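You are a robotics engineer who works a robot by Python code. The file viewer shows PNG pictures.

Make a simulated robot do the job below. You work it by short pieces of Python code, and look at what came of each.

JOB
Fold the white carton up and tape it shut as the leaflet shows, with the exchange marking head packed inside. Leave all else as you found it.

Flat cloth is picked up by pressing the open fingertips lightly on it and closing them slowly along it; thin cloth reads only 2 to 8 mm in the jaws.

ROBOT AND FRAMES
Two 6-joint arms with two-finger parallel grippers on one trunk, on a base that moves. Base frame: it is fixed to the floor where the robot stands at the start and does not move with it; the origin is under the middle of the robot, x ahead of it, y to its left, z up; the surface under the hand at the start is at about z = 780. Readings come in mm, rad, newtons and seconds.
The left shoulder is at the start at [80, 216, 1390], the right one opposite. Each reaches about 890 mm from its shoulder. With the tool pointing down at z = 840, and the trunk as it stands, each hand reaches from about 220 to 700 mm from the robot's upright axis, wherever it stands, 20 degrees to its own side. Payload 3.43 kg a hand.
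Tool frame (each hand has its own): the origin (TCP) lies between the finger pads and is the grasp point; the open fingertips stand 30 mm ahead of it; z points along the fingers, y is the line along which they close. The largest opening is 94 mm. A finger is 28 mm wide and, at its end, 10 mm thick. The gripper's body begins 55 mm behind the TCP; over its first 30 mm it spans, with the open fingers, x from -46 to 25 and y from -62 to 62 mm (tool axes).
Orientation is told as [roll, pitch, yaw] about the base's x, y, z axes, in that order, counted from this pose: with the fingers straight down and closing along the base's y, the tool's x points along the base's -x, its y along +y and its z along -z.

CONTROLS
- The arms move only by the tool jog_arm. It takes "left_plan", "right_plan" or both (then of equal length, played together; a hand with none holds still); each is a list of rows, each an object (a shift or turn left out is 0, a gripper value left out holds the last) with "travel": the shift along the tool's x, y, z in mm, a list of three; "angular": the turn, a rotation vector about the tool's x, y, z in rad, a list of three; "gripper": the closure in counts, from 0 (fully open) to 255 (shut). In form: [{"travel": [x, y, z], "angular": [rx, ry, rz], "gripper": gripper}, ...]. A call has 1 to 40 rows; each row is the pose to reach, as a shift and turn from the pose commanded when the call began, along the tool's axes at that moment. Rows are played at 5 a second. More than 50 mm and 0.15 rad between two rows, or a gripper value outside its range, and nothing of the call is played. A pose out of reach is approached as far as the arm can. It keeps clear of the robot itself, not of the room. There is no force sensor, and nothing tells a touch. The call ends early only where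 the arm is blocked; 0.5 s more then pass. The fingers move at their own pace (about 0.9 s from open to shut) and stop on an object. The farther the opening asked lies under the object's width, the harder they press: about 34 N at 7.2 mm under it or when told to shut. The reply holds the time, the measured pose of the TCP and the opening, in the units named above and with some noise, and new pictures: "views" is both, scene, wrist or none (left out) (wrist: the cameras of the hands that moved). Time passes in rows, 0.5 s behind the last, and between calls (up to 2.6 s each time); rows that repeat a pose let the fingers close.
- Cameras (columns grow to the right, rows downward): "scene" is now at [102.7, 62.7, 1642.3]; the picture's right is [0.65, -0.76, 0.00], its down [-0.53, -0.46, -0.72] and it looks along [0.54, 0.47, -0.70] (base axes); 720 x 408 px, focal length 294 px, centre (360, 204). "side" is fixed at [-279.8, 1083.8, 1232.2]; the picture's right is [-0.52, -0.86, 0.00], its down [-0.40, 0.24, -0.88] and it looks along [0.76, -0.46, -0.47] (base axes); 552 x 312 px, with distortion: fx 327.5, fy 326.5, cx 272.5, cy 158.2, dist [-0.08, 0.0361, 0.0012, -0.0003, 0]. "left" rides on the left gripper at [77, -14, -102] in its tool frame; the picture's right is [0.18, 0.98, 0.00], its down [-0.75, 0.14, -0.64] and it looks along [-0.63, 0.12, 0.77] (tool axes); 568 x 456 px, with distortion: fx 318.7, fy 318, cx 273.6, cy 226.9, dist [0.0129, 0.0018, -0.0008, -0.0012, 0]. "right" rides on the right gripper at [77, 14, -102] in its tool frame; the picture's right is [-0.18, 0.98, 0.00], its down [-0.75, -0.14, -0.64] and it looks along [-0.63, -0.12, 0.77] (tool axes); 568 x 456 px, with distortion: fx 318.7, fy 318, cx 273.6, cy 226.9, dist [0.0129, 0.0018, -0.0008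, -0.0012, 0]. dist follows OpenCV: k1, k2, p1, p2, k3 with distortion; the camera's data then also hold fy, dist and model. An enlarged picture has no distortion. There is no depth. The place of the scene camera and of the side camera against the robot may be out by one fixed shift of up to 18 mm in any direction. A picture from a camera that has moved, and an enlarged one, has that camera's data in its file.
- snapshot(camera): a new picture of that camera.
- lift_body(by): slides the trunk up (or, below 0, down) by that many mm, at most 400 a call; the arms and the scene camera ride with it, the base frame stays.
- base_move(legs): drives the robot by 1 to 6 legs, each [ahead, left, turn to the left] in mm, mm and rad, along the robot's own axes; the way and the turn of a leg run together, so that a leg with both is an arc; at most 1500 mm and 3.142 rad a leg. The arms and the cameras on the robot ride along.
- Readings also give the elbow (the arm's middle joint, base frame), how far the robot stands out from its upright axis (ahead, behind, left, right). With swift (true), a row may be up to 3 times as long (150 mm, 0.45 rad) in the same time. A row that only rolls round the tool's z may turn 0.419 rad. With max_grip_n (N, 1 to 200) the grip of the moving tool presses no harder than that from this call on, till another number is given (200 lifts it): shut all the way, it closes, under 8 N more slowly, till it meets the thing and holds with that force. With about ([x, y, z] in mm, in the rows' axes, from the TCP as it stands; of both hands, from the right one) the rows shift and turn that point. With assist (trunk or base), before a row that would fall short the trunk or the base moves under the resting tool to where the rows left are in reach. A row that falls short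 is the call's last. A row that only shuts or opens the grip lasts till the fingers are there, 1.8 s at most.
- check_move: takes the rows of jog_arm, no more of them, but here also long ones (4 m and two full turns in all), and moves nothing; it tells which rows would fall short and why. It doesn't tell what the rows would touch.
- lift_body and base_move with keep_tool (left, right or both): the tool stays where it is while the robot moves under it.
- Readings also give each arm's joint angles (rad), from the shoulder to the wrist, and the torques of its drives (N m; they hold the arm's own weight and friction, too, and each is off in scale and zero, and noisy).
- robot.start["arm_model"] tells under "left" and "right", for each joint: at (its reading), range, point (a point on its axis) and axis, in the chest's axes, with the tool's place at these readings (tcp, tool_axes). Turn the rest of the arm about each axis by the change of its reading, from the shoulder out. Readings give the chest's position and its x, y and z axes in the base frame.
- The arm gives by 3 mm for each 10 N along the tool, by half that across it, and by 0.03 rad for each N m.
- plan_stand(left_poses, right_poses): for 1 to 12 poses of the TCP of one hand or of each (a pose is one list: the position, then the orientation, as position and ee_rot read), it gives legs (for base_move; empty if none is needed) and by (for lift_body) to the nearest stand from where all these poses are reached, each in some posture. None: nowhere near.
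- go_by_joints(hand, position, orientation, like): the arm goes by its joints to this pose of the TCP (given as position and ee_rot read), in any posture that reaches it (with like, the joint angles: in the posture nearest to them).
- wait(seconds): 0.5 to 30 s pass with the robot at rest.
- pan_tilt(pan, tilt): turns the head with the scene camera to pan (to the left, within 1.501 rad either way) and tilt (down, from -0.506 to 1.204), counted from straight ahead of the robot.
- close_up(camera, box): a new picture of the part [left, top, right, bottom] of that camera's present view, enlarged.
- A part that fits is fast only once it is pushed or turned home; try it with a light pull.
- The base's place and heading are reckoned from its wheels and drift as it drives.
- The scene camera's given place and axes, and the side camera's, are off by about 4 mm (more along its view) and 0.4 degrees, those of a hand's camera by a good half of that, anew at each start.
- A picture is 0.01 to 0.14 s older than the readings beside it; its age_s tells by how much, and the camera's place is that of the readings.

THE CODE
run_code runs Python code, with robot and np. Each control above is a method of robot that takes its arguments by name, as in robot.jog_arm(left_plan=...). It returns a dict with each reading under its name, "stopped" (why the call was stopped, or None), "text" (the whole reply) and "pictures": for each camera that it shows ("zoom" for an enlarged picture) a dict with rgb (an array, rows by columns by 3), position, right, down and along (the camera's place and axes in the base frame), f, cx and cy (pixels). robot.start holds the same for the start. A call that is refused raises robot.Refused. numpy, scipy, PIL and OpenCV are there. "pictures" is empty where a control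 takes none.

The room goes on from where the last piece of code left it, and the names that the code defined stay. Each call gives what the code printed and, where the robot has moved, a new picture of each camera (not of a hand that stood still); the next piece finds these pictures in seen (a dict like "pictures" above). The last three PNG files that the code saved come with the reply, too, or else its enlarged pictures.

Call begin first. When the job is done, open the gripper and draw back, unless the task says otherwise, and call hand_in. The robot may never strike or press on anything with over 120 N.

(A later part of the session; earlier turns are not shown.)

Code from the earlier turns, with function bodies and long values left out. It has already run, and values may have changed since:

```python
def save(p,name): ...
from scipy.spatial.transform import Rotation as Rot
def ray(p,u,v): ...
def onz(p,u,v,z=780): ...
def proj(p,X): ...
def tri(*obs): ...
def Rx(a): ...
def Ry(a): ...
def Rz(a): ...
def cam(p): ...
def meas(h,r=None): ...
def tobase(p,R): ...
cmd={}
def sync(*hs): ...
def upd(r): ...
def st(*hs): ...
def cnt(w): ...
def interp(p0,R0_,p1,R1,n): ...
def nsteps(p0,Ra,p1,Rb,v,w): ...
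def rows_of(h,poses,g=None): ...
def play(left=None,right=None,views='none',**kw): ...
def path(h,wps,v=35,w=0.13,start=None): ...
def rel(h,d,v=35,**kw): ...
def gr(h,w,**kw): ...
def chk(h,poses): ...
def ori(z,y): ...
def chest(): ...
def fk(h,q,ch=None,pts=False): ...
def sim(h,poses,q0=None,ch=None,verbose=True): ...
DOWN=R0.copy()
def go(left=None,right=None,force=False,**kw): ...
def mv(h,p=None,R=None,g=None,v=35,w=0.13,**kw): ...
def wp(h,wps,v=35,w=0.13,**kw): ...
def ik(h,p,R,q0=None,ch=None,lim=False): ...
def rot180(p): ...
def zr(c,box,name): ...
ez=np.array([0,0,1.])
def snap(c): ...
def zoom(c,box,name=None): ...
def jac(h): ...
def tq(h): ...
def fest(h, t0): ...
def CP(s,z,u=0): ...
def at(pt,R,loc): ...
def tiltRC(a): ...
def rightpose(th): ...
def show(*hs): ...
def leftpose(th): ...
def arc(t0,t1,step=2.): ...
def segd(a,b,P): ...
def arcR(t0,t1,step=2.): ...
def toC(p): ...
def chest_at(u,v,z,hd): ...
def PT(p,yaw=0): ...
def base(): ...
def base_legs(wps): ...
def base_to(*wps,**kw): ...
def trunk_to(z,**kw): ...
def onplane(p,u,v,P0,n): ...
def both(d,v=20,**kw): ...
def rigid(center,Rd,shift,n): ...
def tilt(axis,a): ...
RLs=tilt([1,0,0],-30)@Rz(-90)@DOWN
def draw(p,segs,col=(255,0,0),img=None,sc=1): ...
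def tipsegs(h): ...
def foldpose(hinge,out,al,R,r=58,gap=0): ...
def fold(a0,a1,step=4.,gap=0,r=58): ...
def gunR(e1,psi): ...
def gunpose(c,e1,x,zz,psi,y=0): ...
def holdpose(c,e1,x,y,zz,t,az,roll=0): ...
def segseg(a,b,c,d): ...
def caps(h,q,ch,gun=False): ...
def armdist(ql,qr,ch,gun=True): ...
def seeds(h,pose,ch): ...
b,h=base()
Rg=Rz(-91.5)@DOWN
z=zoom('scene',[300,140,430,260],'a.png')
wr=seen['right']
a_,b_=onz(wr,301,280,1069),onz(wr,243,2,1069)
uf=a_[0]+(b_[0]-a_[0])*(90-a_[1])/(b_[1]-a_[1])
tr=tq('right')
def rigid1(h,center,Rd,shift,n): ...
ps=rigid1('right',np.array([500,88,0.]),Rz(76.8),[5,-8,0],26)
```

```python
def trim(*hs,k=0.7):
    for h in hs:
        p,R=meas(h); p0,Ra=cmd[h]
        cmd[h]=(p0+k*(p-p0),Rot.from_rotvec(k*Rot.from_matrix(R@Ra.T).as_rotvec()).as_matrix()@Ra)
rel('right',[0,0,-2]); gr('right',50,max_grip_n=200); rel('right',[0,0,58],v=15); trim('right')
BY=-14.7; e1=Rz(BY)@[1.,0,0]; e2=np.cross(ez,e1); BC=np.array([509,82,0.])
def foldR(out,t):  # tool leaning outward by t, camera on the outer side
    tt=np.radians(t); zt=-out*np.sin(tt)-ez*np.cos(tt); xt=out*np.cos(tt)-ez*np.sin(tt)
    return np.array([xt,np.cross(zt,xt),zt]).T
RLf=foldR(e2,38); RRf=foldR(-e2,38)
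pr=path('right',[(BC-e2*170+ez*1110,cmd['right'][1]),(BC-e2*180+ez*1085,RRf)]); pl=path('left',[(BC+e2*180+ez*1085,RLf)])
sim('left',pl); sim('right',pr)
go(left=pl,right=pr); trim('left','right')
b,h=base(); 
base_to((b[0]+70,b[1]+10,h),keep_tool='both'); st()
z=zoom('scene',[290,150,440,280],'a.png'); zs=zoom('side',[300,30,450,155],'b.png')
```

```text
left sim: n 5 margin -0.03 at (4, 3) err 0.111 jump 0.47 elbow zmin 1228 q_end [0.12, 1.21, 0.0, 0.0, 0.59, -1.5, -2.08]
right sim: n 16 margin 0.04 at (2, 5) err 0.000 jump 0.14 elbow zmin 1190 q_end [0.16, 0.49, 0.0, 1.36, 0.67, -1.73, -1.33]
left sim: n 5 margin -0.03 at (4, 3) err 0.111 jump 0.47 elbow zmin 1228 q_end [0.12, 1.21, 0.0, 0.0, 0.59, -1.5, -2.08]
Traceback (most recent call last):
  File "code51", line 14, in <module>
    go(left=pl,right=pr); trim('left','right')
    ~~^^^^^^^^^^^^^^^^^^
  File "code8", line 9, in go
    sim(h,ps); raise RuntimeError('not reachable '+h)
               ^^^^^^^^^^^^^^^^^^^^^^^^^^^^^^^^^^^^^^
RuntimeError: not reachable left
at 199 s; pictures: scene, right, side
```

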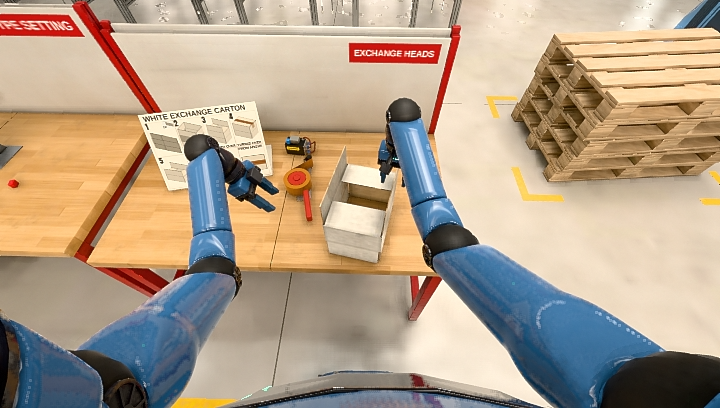

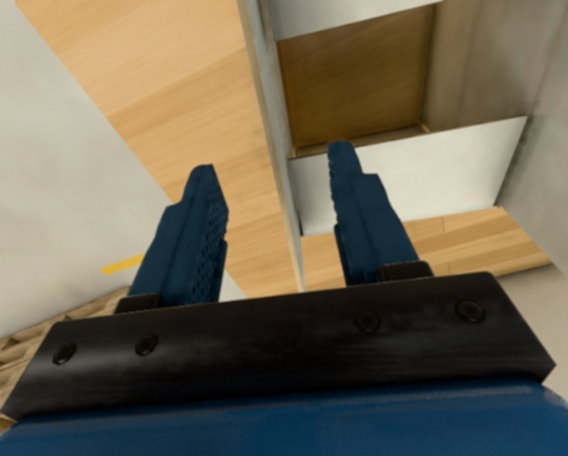

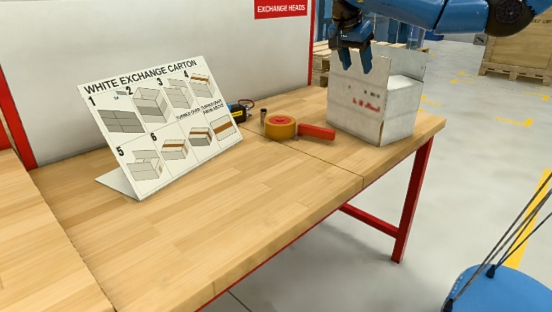

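```python
go(right=pr); trim('right')
b,h=base(); 
base_to((b[0]+85,b[1]+90,h),keep_tool='right'); st()
pl=path('left',[(BC+e2*180+ez*1085,RLf)]); sim('left',pl); go(left=pl); trim('left'); st()
z=zoom('scene',[320,150,470,280],'a.png'); zs=zoom('side',[300,30,450,155],'b.png')
```

```text
base (array([-69.8, 172. ,   0. ]), np.float64(-0.34377467707849424))
left p [ 525.2  447.2 1075.3] err [0. 0. 0.] aerr [0. 0. 0.] w 50.8 z [-0.0, -0.5, -0.86] y [1.0, -0.01, 0.0] q [0.3, 0.56, 0.0, 1.26, 0.54, -1.93, -1.71]
right p [ 465.6  -92.5 1083.7] err [0. 0. 0.] aerr [0. 0. 0.] w 49.7 z [0.16, 0.6, -0.79] y [-0.97, 0.26, 0.0] q [0.39, 0.32, 0.0, 1.61, 0.71, -1.93, -1.44]
left sim: n 6 margin 0.08 at (0, 5) err 0.000 jump 0.07 elbow zmin 1213 q_end [-0.02, 0.69, 0.0, 1.01, 0.67, -1.81, -1.68]
left p [ 551.9  258.5 1083.9] err [-0.8  0.7 -0.3] aerr [0.1 0.  0. ] w 50.8 z [-0.16, -0.59, -0.79] y [0.97, -0.25, -0.0] q [-0.01, 0.67, 0.0, 1.03, 0.66, -1.82, -1.67]
right p [ 465.6  -93.  1083.6] err [ 0.1 -0.5 -0.1] aerr [0. 0. 0.] w 49.7 z [0.16, 0.6, -0.79] y [-0.97, 0.26, 0.0] q [0.39, 0.32, 0.0, 1.61, 0.71, -1.93, -1.44]
at 207 s; pictures: scene, right, left, side, a.png, b.png
```

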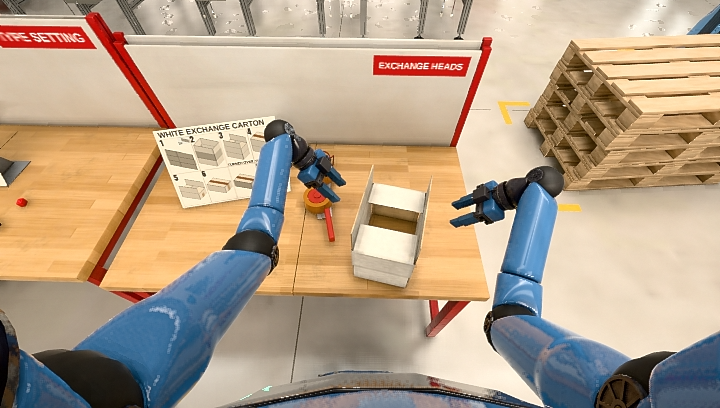

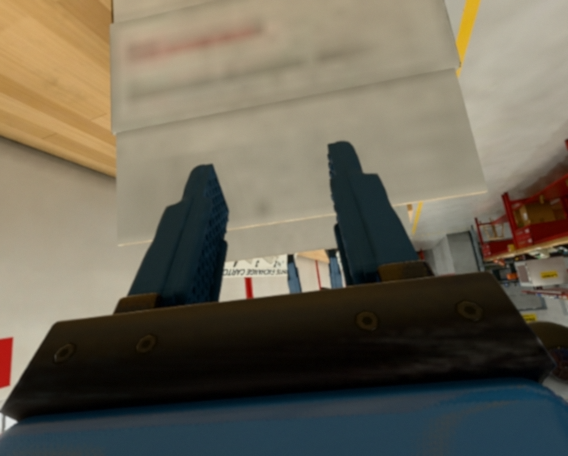

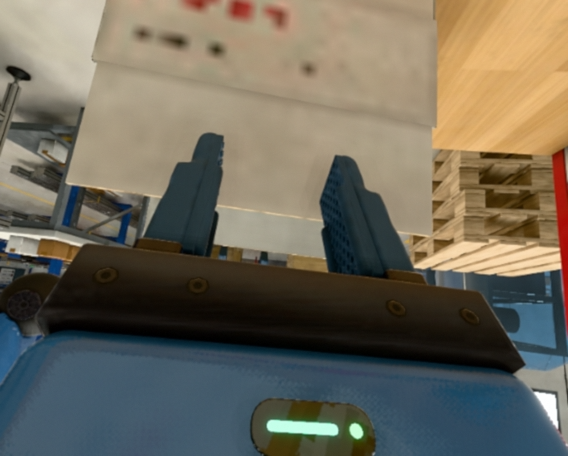

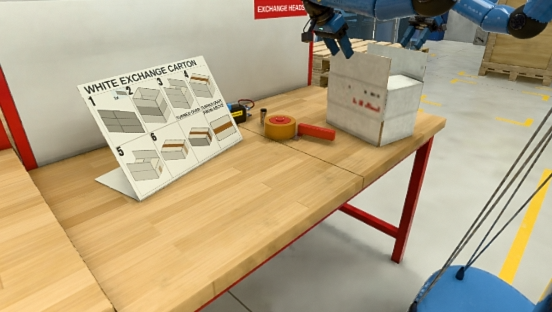

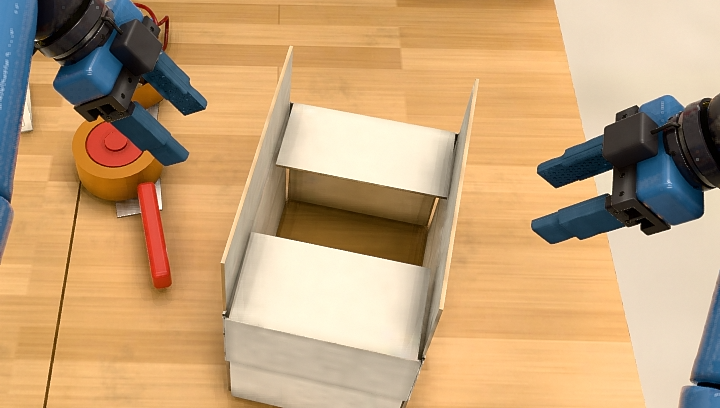

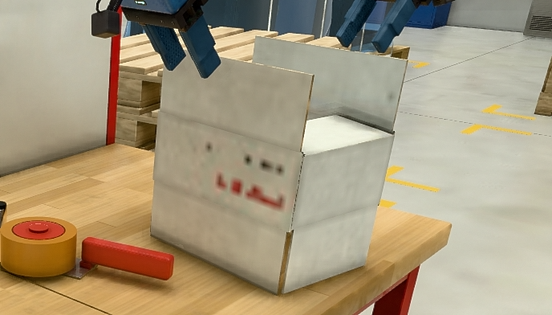

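```python
wl,wr=seen['left'],seen['right']
def toB(p): d=np.array(p)-BC; return np.array([d@e1,d@e2,p[2]])
for nm,o in (('L tip near',((wl,66,183),(z,222,264))),('L tip far',((wl,432,235),(z,291,46))),('L hinge near',((wl,95,61),(z,225,315))),('R tip far',((wr,118,246),(z,477,79))),('R tip near',((wr,486,192),(z,442,309))),('R hinge near',((wr,458,68),(z,423,358)))):
    X,e=tri(*o); print(nm,toB(X),e)
for nm,p,uvs in (('L',wl,((95,61),(434,126))),('R',wr,((114,134),(458,68)))):
    print(nm,[toB(onz(p,*uv,976)) for uv in uvs])
for uv in ((222,264),(291,46),(477,79),(442,309)): print(toB(onz(z,*uv,1068)))
```

```text
L tip near [-127.2   95.7 1061.6] [3.1, 3.1]
L tip far [ 126.2   96.3 1061.6] [0.9, 0.9]
L hinge near [-129.8   94.5  971.6] [2.8, 2.8]
R tip far [ 130.7  -88.8 1064.7] [3.0, 3.0]
R tip near [-126.4  -86.6 1064.7] [1.6, 1.6]
R hinge near [-129.   -85.8  972.1] [0.6, 0.6]
L [array([-124.9,   98.1,  976. ]), array([123.5, 100.6, 976. ])]
R [array([134.1, -91.1, 976. ]), array([-125.5,  -91.1,  976. ])]
[-133.8   95.9 1068. ]
[ 121.5   95.5 1068. ]
[ 123.8  -87.4 1068. ]
[-129.8  -87.  1068. ]
at 207 s; pictures: none, as the robot has not moved
```

```python
BC=BC+e2*4-e1*1; oL=e2.copy()
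HL=BC+oL*89.3+ez*974.5; HR=BC-oL*89.3+ez*974.5
go(left=path('left',[foldpose(HL,oL,0,RLf,66,gap=10)+(cnt(70),)],v=15),right=path('right',[foldpose(HR,-oL,0,RRf,66,gap=10)+(cnt(70),)],v=15)); trim('left','right')
tl=tq('left'); tr=tq('right')
fold(-6,10,r=66,gap=1.5); fold(10,35,r=66,gap=1.5); fold(35,60,r=66,gap=1.5); fold(60,78,r=66,gap=1.5)
z=zoom('scene',[320,150,470,280],'a.png'); zs=zoom('side',[300,30,450,155],'b.png')
```

```text
10 eL [ 0.7 -1.2 -0.6] eR [-0.9 -1.5 -0.7] FL [-1.1 -3.4  1. ] FR [0.4 4.9 0.4]
35 eL [1.8 1.3 2.4] eR [-2.7 -1.6 -0. ] FL [-2.1 -5.   0. ] FR [ 4.1  8.4 -1.2]
60 eL [ 2.1 -0.2  1.3] eR [-1.7 -1.1  1.7] FL [ 0.7 -5.7 -3.7] FR [ 3.6  8.8 -4.9]
78 eL [ 0.8 -0.6  3.1] eR [-2.6 -1.7  1.9] FL [-0.3 -5.  -4.1] FR [ 2.   7.9 -4.5]
at 214 s; pictures: scene, right, left, side, a.png, b.png
```

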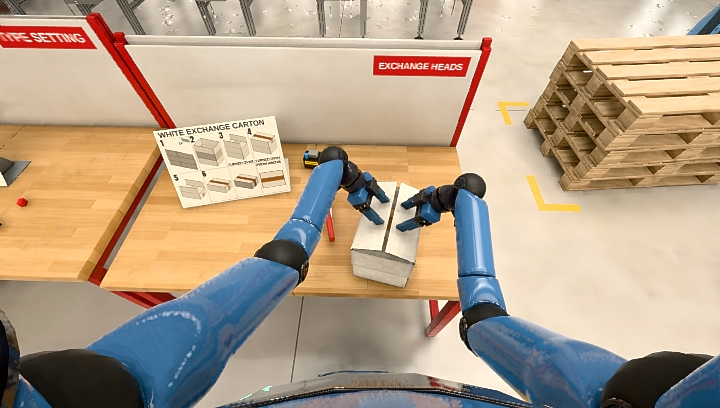

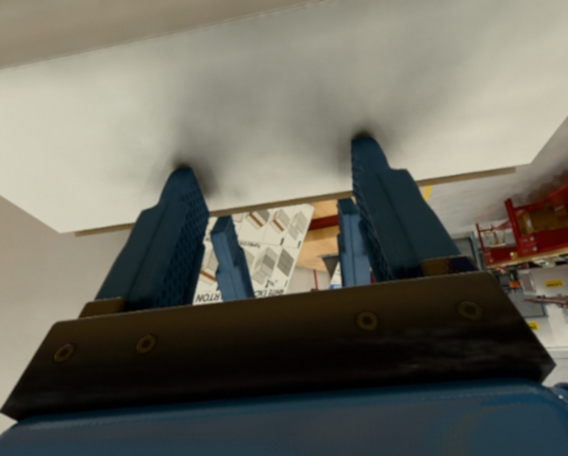

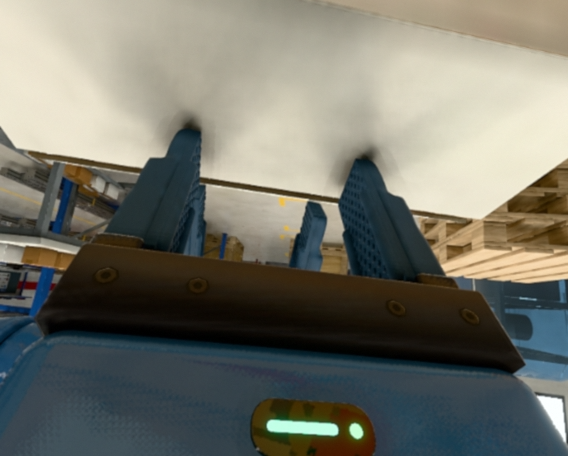

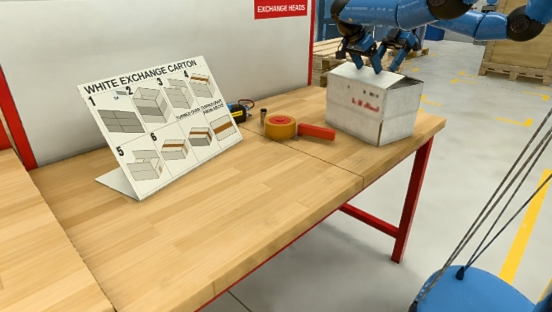

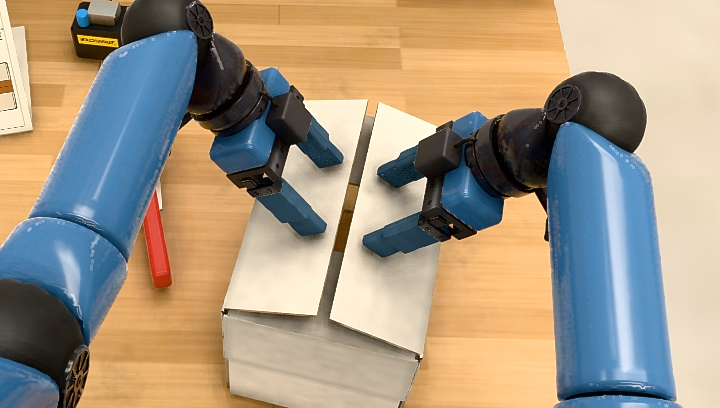

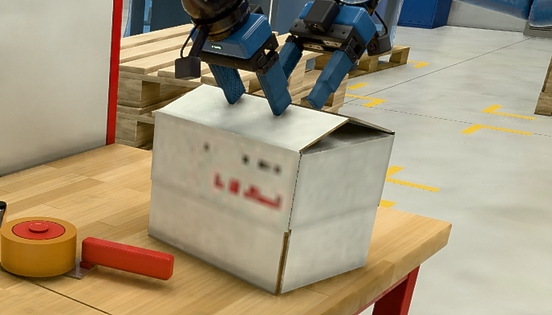

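```python
prev=78
for a in (84,89,93,96,99):
    fold(prev,a,r=65,gap=1.5); prev=a
    if fest('left',tl)[2]+fest('right',tr)[2]<-17: break
z=zoom('scene',[320,150,470,280],'a.png'); zs=zoom('side',[300,30,450,155],'b.png')
for h in('left','right'):
    p,R=meas(h); print(toB(p+R@[12.5,0,30]))
```

```text
84 eL [ 1.  -1.   4.5] eR [-2.2 -0.9  2.5] FL [ 0.5 -4.1 -5.4] FR [ 3.7  5.4 -5.8]
89 eL [ 1.4 -0.   4.1] eR [-1.8 -0.4  2.4] FL [ 0.5 -3.9 -6.2] FR [ 2.2  5.1 -5. ]
93 eL [ 2.3 -0.3  3.4] eR [-2.5 -1.2  1.9] FL [-0.  -3.  -5.4] FR [ 4.9  5.8 -7.2]
96 eL [ 0.1 -0.1  3.5] eR [-1.3 -0.7  2.9] FL [ 0.6 -3.2 -5.5] FR [ 5.   4.7 -8. ]
99 eL [2.4 0.1 4.7] eR [-1.3 -0.9  5.8] FL [ 0. -1. -7.] FR [  5.1   4.5 -13. ]
[  2.4  33.8 973.5]
[ -0.9 -34.3 974.6]
at 217 s; pictures: scene, right, left, side, a.png, b.png
```

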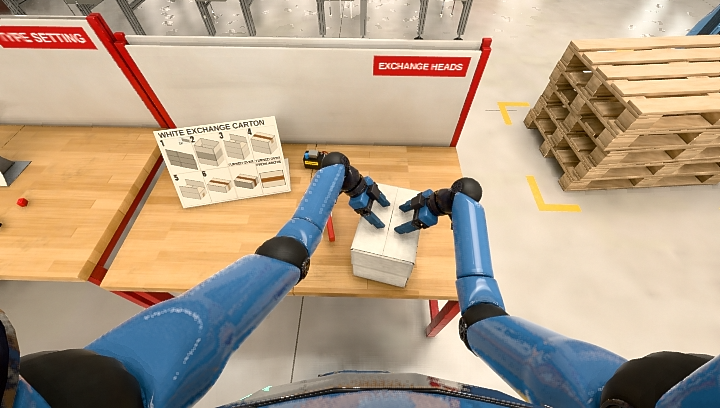

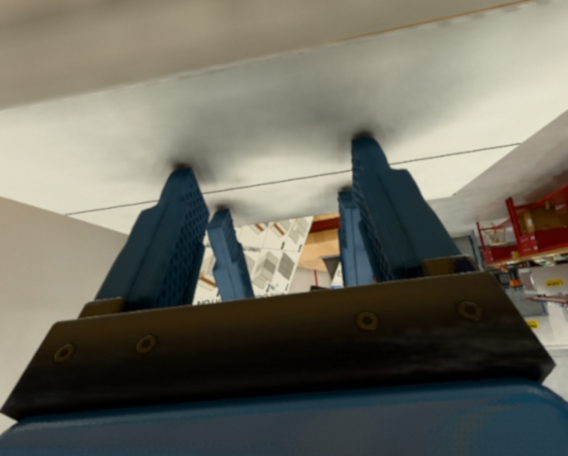

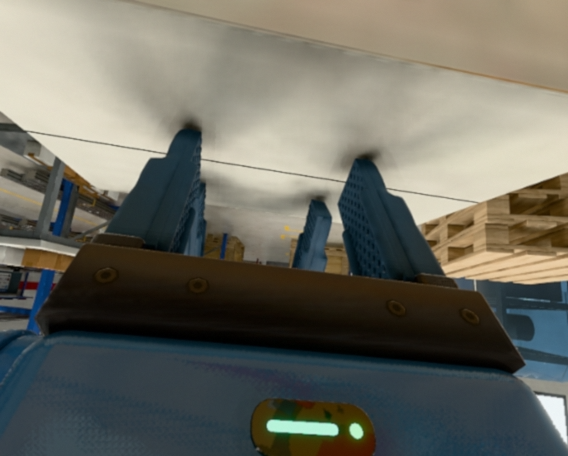

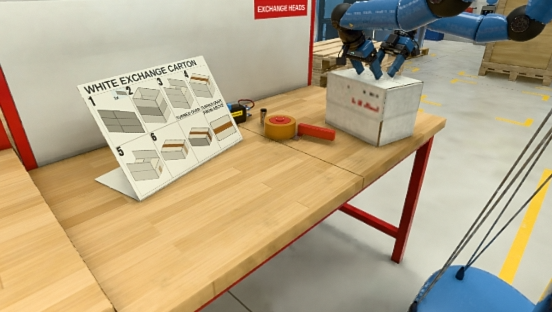

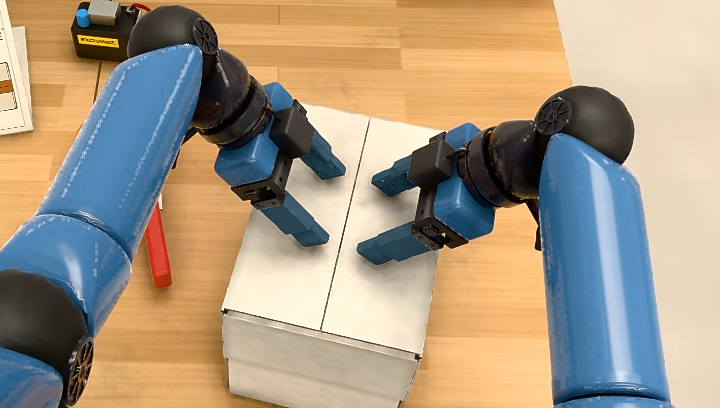

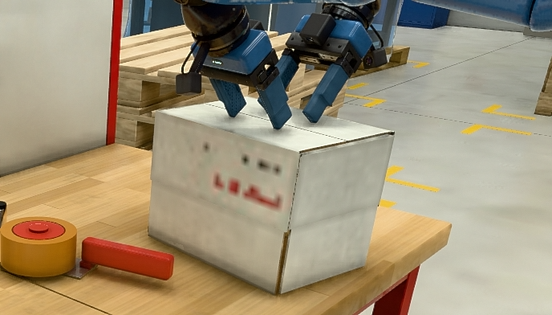

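```python
for uv in ((369,117),(321,330),(225,308),(415,353),(446,131)): print(toB(onz(z,*uv,975.5)))
for i in range(2):
    upd(robot.wait(seconds=10)); print(fest('left',tl),fest('right',tr))
fold(99,80,r=65,gap=1.5); fold(80,50,r=65,gap=1.5)
go(left=path('left',[(BC+e2*170+ez*1075,RLf)]),right=path('right',[(BC-e2*170+ez*1075,RRf)]))
z=zoom('scene',[320,150,470,280],'a.png'); zs=zoom('side',[300,30,450,155],'b.png')
```

```text
[128.4   4.6 975.5]
[-127.3    3.2  975.5]
[-127.6   93.3  975.5]
[-128.5  -82.6  975.5]
[129.8 -77.2 975.5]
[-0.  -1.9 -6.3] [  4.3   4.2 -12.4]
[ 0.4 -2.4 -6.8] [  4.7   4.1 -13.2]
80 eL [ 0.8 -1.   1.4] eR [-0.9 -0.7  0.8] FL [ 1.5 -1.2 -2.2] FR [ 3.6  1.5 -2.4]
50 eL [-0.6 -2.7  1.2] eR [-0.2 -1.1 -0.5] FL [ 0.5 -1.  -1.2] FR [ 1.7  1.4 -0.5]
at 243 s; pictures: scene, right, left, side, a.png, b.png
```

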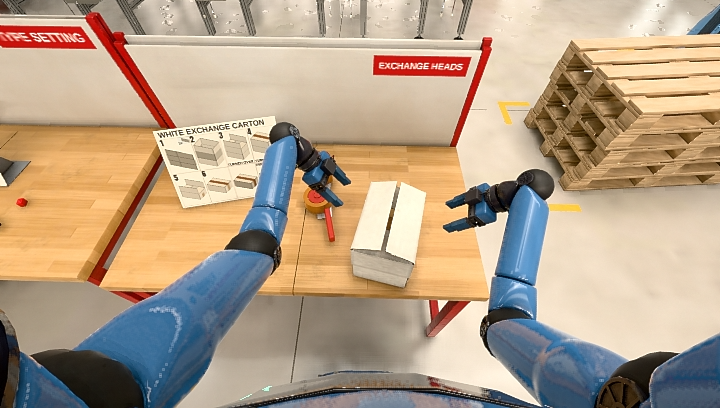

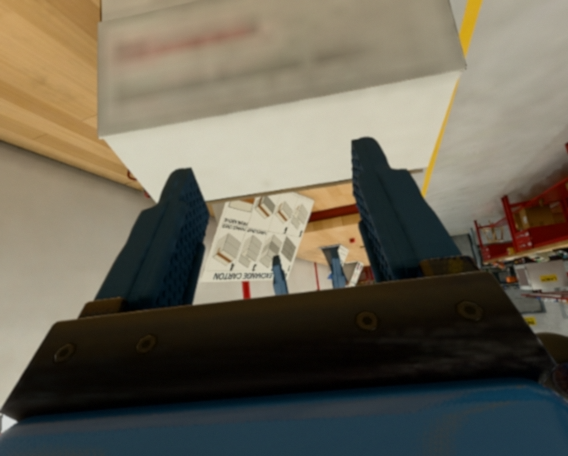

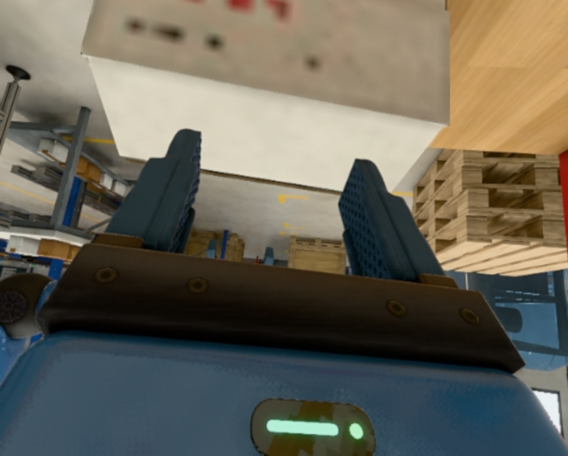

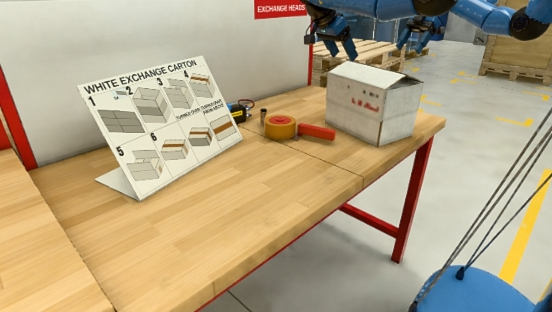

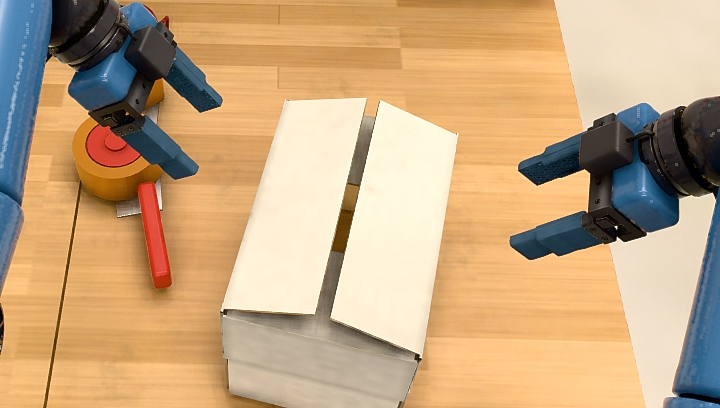

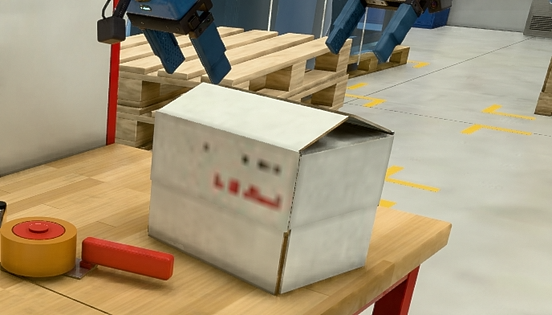

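```python
BC=BC+e2*3.5
b,h=base()
go(left=path('left',[(b+[450,300,1100],PT(55,0))]),right=path('right',[(b+[540,-230,1110],PT(65,10))]))
base_to((b[0],520,0),(40,520,0)); st()
RG0=Rz(13.2)@DOWN
ps=path('right',[([600,305,980],RG0)]); sim('right',ps); go(right=ps)
trunk_to(1390,keep_tool='both')
mv('right',[610,305,900],RG0); trim('right'); st()
gA=snap('right'); gAz=zoom('right',[150,60,400,270],'a.png')
```

```text
base (array([ 35.1, 518.3,   0. ]), np.float64(-0.2864788975654119))
left p [ 484.9  813.9 1103.5] err [0. 0. 0.] aerr [0. 0. 0.] w 70.7 z [0.57, 0.0, -0.82] y [-0.0, 1.0, -0.0] q [0.3, -0.17, 0.0, 2.28, 0.17, -1.53, -0.26]
right p [ 574.8  286.3 1110.7] err [0. 0. 0.] aerr [0. 0. 0.] w 69.6 z [0.42, 0.07, -0.9] y [-0.18, 0.98, -0.0] q [0.08, 0.16, 0.0, 2.0, 0.1, -1.74, -0.22]
right sim: n 4 margin 0.26 at (1, 5) err 0.000 jump 0.21 elbow zmin 1153 q_end [-0.01, 0.38, 0.0, 1.32, -0.0, -1.71, -0.23]
left p [ 488.5  813.7 1102.2] err [-0.1  0.  -0.5] aerr [0. 0. 0.] w 70.7 z [0.57, 0.0, -0.82] y [0.0, 1.0, 0.0] q [0.3, 0.01, 0.0, 2.46, 0.18, -1.87, -0.2]
right p [607.4 305.2 901.7] err [-0.8  0.1  0.5] aerr [ 0.1 -0.   0. ] w 69.6 z [0.0, 0.0, -1.0] y [-0.23, 0.97, 0.0] q [-0.0, 0.4, 0.0, 1.34, 0.0, -1.74, -0.23]
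at 255 s; pictures: scene, right, left, side, a.png
```

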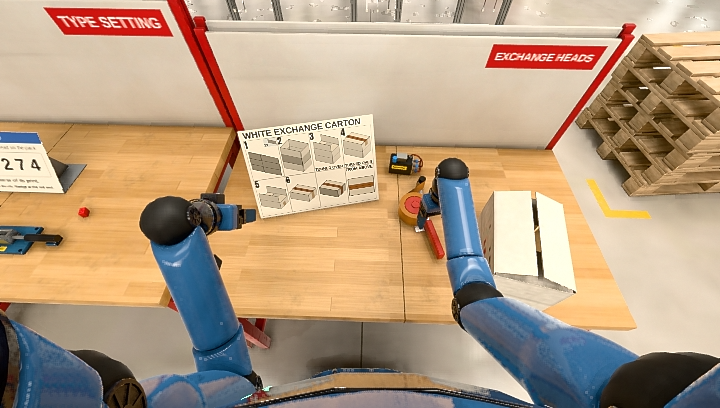

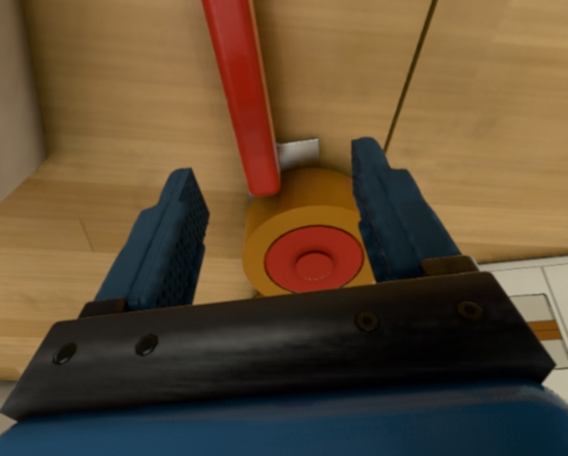

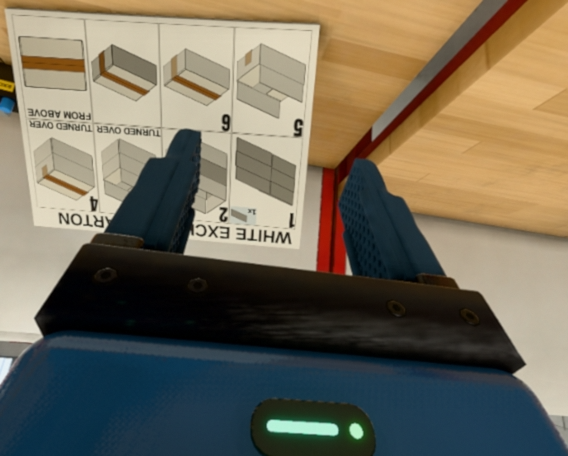

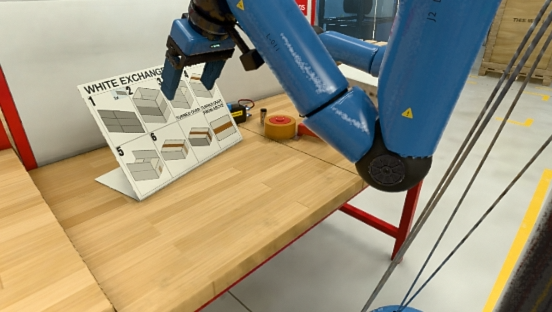

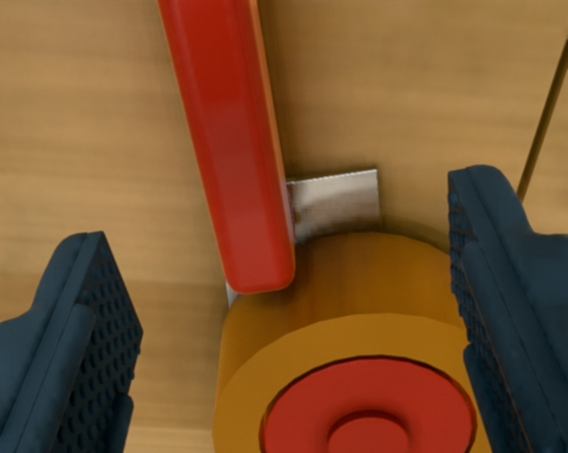

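```python
GV=[]
for p_,R_ in (([715,335,900],Rz(5)@DOWN),([715,325,900],Rz(-55)@DOWN),([715,345,900],Rz(55)@DOWN)):
    ps=path('right',[(p_,R_)]); go(right=ps)
    v_=snap('right'); GV.append(v_); print(proj(v_,[[824,316,831],[702,355,831]]))
save(np.hstack([g['rgb'] for g in GV]),'a.png')
```

```text
[[265.  269.7]
 [310.5 112. ]]
[[415.5 211.8]
 [274.8  74.6]]
[[129.2 217.3]
 [300.8 134.7]]
at 262 s; pictures: scene, right, side, a.png
```

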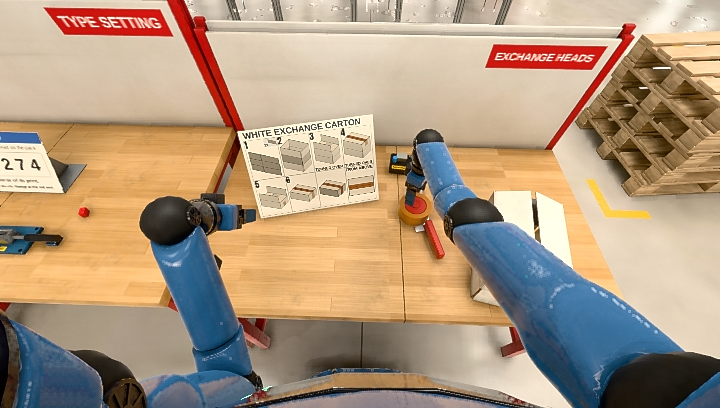

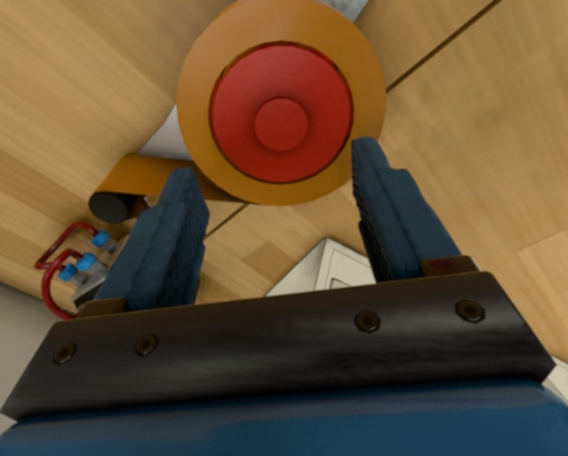

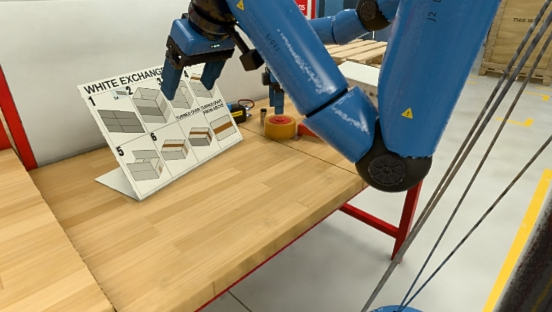

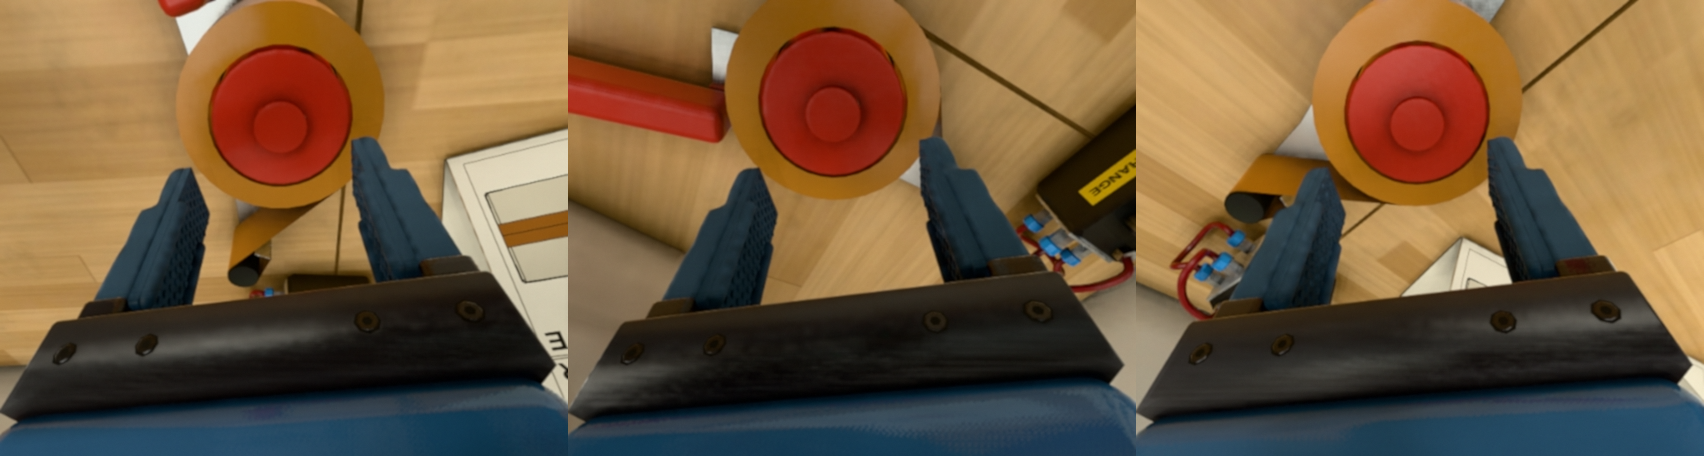

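```python
gr('right',0)
GZ=[]
GZ.append(zoom('right',[70,130,190,240]))
mv('right',[725,300,900],Rz(-60)@DOWN); c_=proj(snap('right'),[826,303,815])[0]; GZ.append(zoom('right',[c_[0]-60,c_[1]-55,c_[0]+60,c_[1]+55]))
mv('right',[725,380,900],Rz(0)@DOWN); c_=proj(snap('right'),[826,303,815])[0]; GZ.append(zoom('right',[c_[0]-60,c_[1]-55,c_[0]+60,c_[1]+55]))
print([g['rgb'].shape for g in GZ])
for g,n in zip(GZ,'abc'): save(g,n+'.png')
```

```text
right sim: n 9 margin 0.14 at (7, 3) err 0.005 jump 0.20 elbow zmin 1217 q_end [-0.13, 0.94, 0.0, 0.37, -0.0, -1.32, 0.12]
Traceback (most recent call last):
  File "code59", line 6, in <module>
    mv('right',[725,380,900],Rz(0)@DOWN); c_=proj(snap('right'),[826,303,815])[0]; GZ.append(zoom('right',[c_[0]-60,c_[1]-55,c_[0]+60,c_[1]+55]))
    ~~^^^^^^^^^^^^^^^^^^^^^^^^^^^^^^^^^^
  File "code8", line 15, in mv
    return go(**{h:path(h,[(p,R,g)],v,w)},**kw)
  File "code8", line 9, in go
    sim(h,ps); raise RuntimeError('not reachable '+h)
               ^^^^^^^^^^^^^^^^^^^^^^^^^^^^^^^^^^^^^^
RuntimeError: not reachable right
at 267 s; pictures: scene, right, side, 275_zoom.png, 278_zoom.png
```

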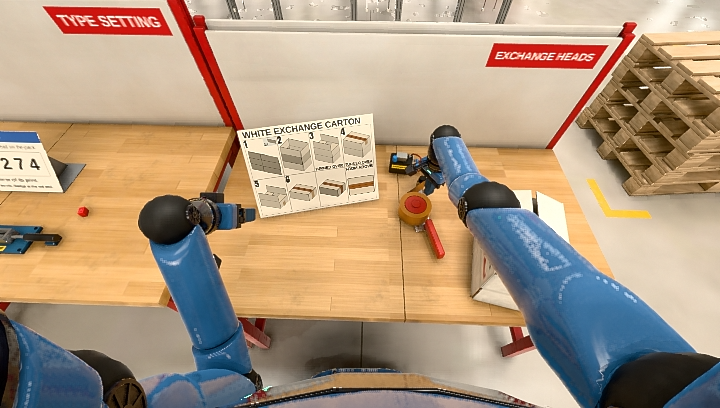

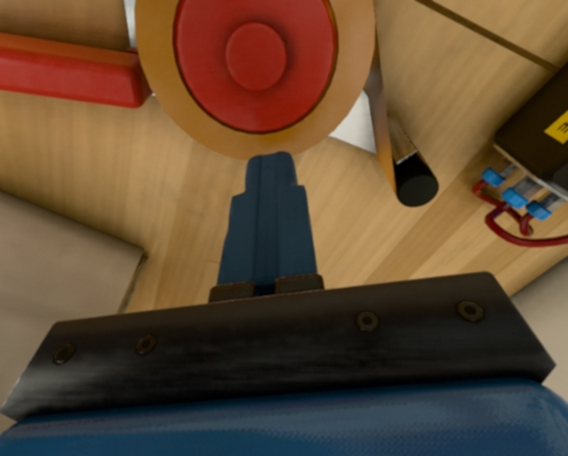

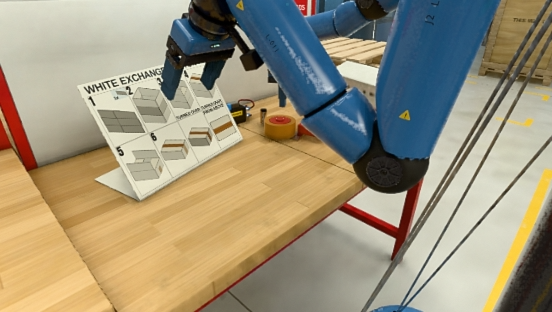

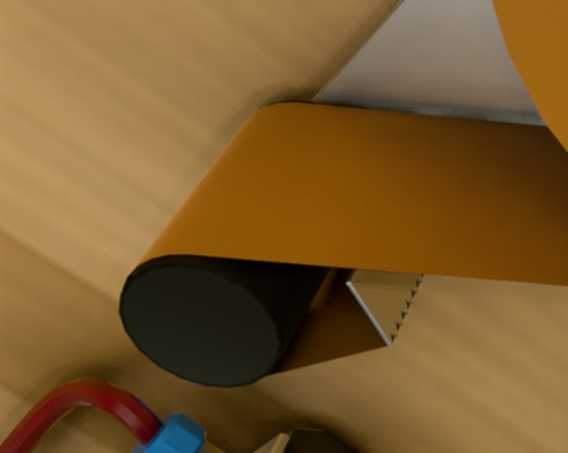

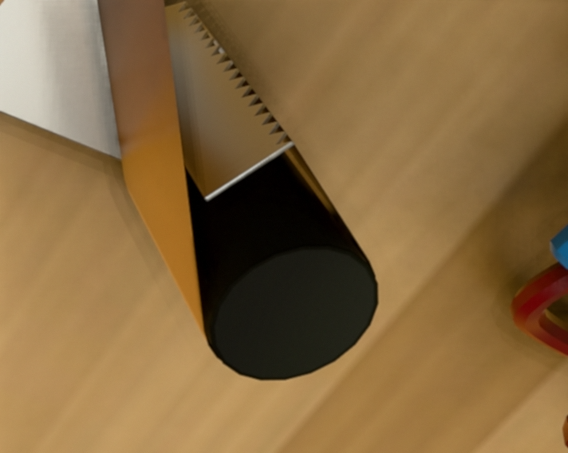

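```python
gB=seen['right']
Xr,e=tri((GZ[0],201,320),(GZ[1],296,313)); print('roller top',Xr,e)
Xb,e=tri((GZ[0],391,346),(GZ[1],293,143)); print('blade tip top',Xb,e)
Xb0,e=tri((GZ[0],349,283),(GZ[1],206,199)); print('blade root top',Xb0,e)
Xh,e=tri((GV[0],280,127),(GV[1],265,114),(GV[2],281,124),(gB,256,56),(gA,314,266)); print('hub top',Xh,e)
print('roller r',[np.linalg.norm(onz(GZ[1],*uv,Xr[2])-Xr).round(1) for uv in ((378,292),(270,380),(213,335),(315,247))])
print('roll r',[np.linalg.norm((onz(GV[0],*uv,832)-Xh)[:2]).round(1) for uv in ((177,110),(384,105),(285,207))])
Xhr,e=tri((gAz,284,289),(gB,144,76)); print('handle root left top corner',Xhr,e)
Xhr,e=tri((gAz,236,293),(gB,136,106)); print('handle root right top corner',Xhr,e)
for uv in ((226,280),(158,2),(294,272),(252,2),(260,292)): print(uv,onz(gAz,*uv,819))
print('plate',onz(gAz,377,170,784),onz(gAz,289,182,784),onz(GZ[1],120,159,784),onz(GZ[1],0,112,784),onz(GZ[0],314,99,784))
# lower edge of the blade: same x,y as the tip
for zz in (781,784,787): print(zz,proj(GZ[1],[Xb[0],Xb[1],zz]))
```

```text
roller top [819.3 300.7 840. ] [0.2, 0.2]
blade tip top [801.7 324.2 841.5] [0.4, 0.4]
blade root top [795.2 313.3 841.9] [0.5, 0.5]
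hub top [703.7 338.6 841.6] [0.9, 0.4, 1.3, 0.9, 1.2]
roller r [np.float64(11.4), np.float64(12.1), np.float64(12.1), np.float64(11.5)]
roll r [np.float64(55.6), np.float64(55.2), np.float64(59.7)]
handle root left top corner [651.9 307.1 824.6] [0.7, 0.7]
handle root right top corner [650.4 292.3 829.9] [0.7, 0.7]
(226, 280) [653.5 288.  819. ]
(158, 2) [573.4 272.  819. ]
(294, 272) [649.6 309.5 819. ]
(252, 2) [572.4 294.9 819. ]
(260, 292) [657.7 298.9 819. ]
plate [630.2 337.2 784. ] [635.8 307.6 784. ] [809.3 293.7 784. ] [784.3 294.8 784. ] [812.1 295.6 784. ]
781 [[170.3 -18.3]]
784 [[175.2 -11.8]]
787 [[180.3  -5.2]]
at 267 s; pictures: none, as the robot has not moved
```

```python
Hs=[onz(gAz,*uv,826) for uv in ((226,280),(158,2),(294,272),(252,2),(260,292))]; print(Hs)
Hs2=[onz(gB,*uv,826) for uv in ((136,106),(2,90))]; print(Hs2,np.degrees(np.arctan2(*(Hs2[0]-Hs2[1])[[1,0]])))
da=(Hs[0]+Hs[2])/2-(Hs[1]+Hs[3])/2; GA=np.degrees(np.arctan2(da[1],da[0])); print(GA)
ga=Rz(GA)@[1.,0,0]; root=(Hs[0]+Hs[2])/2; root=root+ga*((Hs[4]-root)@ga)
GP=root-ga*22; GP[2]=817; RG0=Rz(GA)@DOWN; print(root,GP)
mv('right',GP+[0,0,80],RG0,g=cnt(50)); trim('right')
mv('right',GP+[0,0,40],RG0,v=15); trim('right'); st('right'); tr=tq('right')
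mv('right',GP,RG0,v=8); st('right'); print(fest('right',tr))
```

```text
[array([648.8, 288.4, 826. ]), array([571.8, 273.1, 826. ]), array([645.1, 309.1, 826. ]), array([570.9, 295.1, 826. ]), array([652.9, 299. , 826. ])]
[array([649.1, 291.1, 826. ]), array([582.6, 276.2, 826. ])] 12.577845933211703
10.977583131125687
[652.7 299.9 826. ] [631.1 295.7 817. ]
right p [631.7 296.2 857.1] err [0.2 0.2 0. ] aerr [-0.1 -0.1 -0. ] w 50.5 z [0.0, -0.0, -1.0] y [-0.19, 0.98, -0.0] q [0.01, 0.48, 0.0, 1.09, -0.0, -1.56, -0.2]
right p [630.1 295.4 817.4] err [-1.  -0.3  0.4] aerr [-0.2 -0.3 -0. ] w 50.5 z [0.0, -0.0, -1.0] y [-0.19, 0.98, -0.0] q [0.01, 0.5, 0.0, 0.92, -0.0, -1.42, -0.2]
[ 0.3  0.9 -0.7]
at 272 s; pictures: scene, right, side
```

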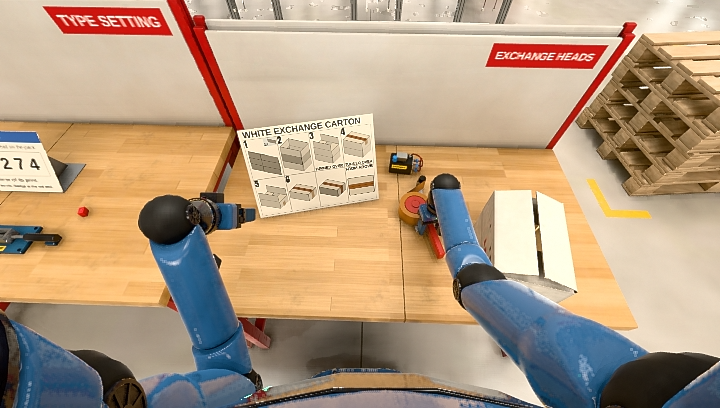

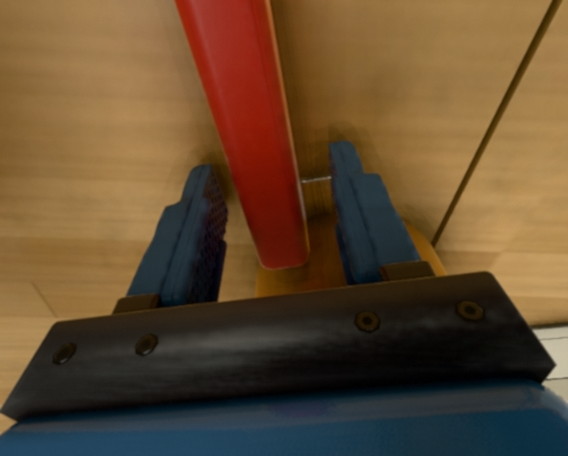

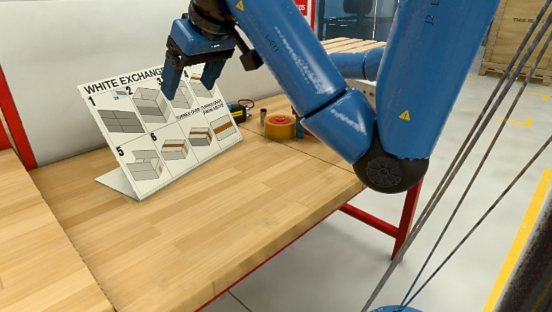

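```python
pre=snap('right')
gr('right',28); print(gr('right',0,max_grip_n=200)); st('right')
GHOME=(meas('right')[0].copy(),meas('right')[1].copy()); GHOME_base=base()
g_in0=snap('right'); tr=tq('right')
rel('right',[0,0,40],v=6); st('right'); print(fest('right',tr), tq('right')-tr)
g_in1=snap('right')
save(np.hstack([pre['rgb'],g_in0['rgb'],g_in1['rgb']]),'a.png')
z=zoom('scene',[385,160,465,265],'b.png'); zs=zoom('side',[235,70,325,145],'c.png')
```

```text
26.2
right p [630.6 296.7 816.3] err [-0.4  1.  -0.7] aerr [-0.2  0.4 -0. ] w 26.2 z [-0.01, -0.0, -1.0] y [-0.19, 0.98, -0.0] q [0.01, 0.51, 0.0, 0.91, -0.0, -1.43, -0.2]
right p [629.5 295.6 858.9] err [-1.5 -0.1  1.9] aerr [ 0.   0.1 -0. ] w 22.0 z [-0.0, 0.0, -1.0] y [-0.19, 0.98, 0.0] q [0.01, 0.48, 0.0, 1.1, 0.0, -1.58, -0.2]
[1.8 0.3 3. ] [-0.1  2.7  1.1  0.3  0.2 -0.1]
at 276 s; pictures: scene, right, side, a.png, b.png, c.png
```

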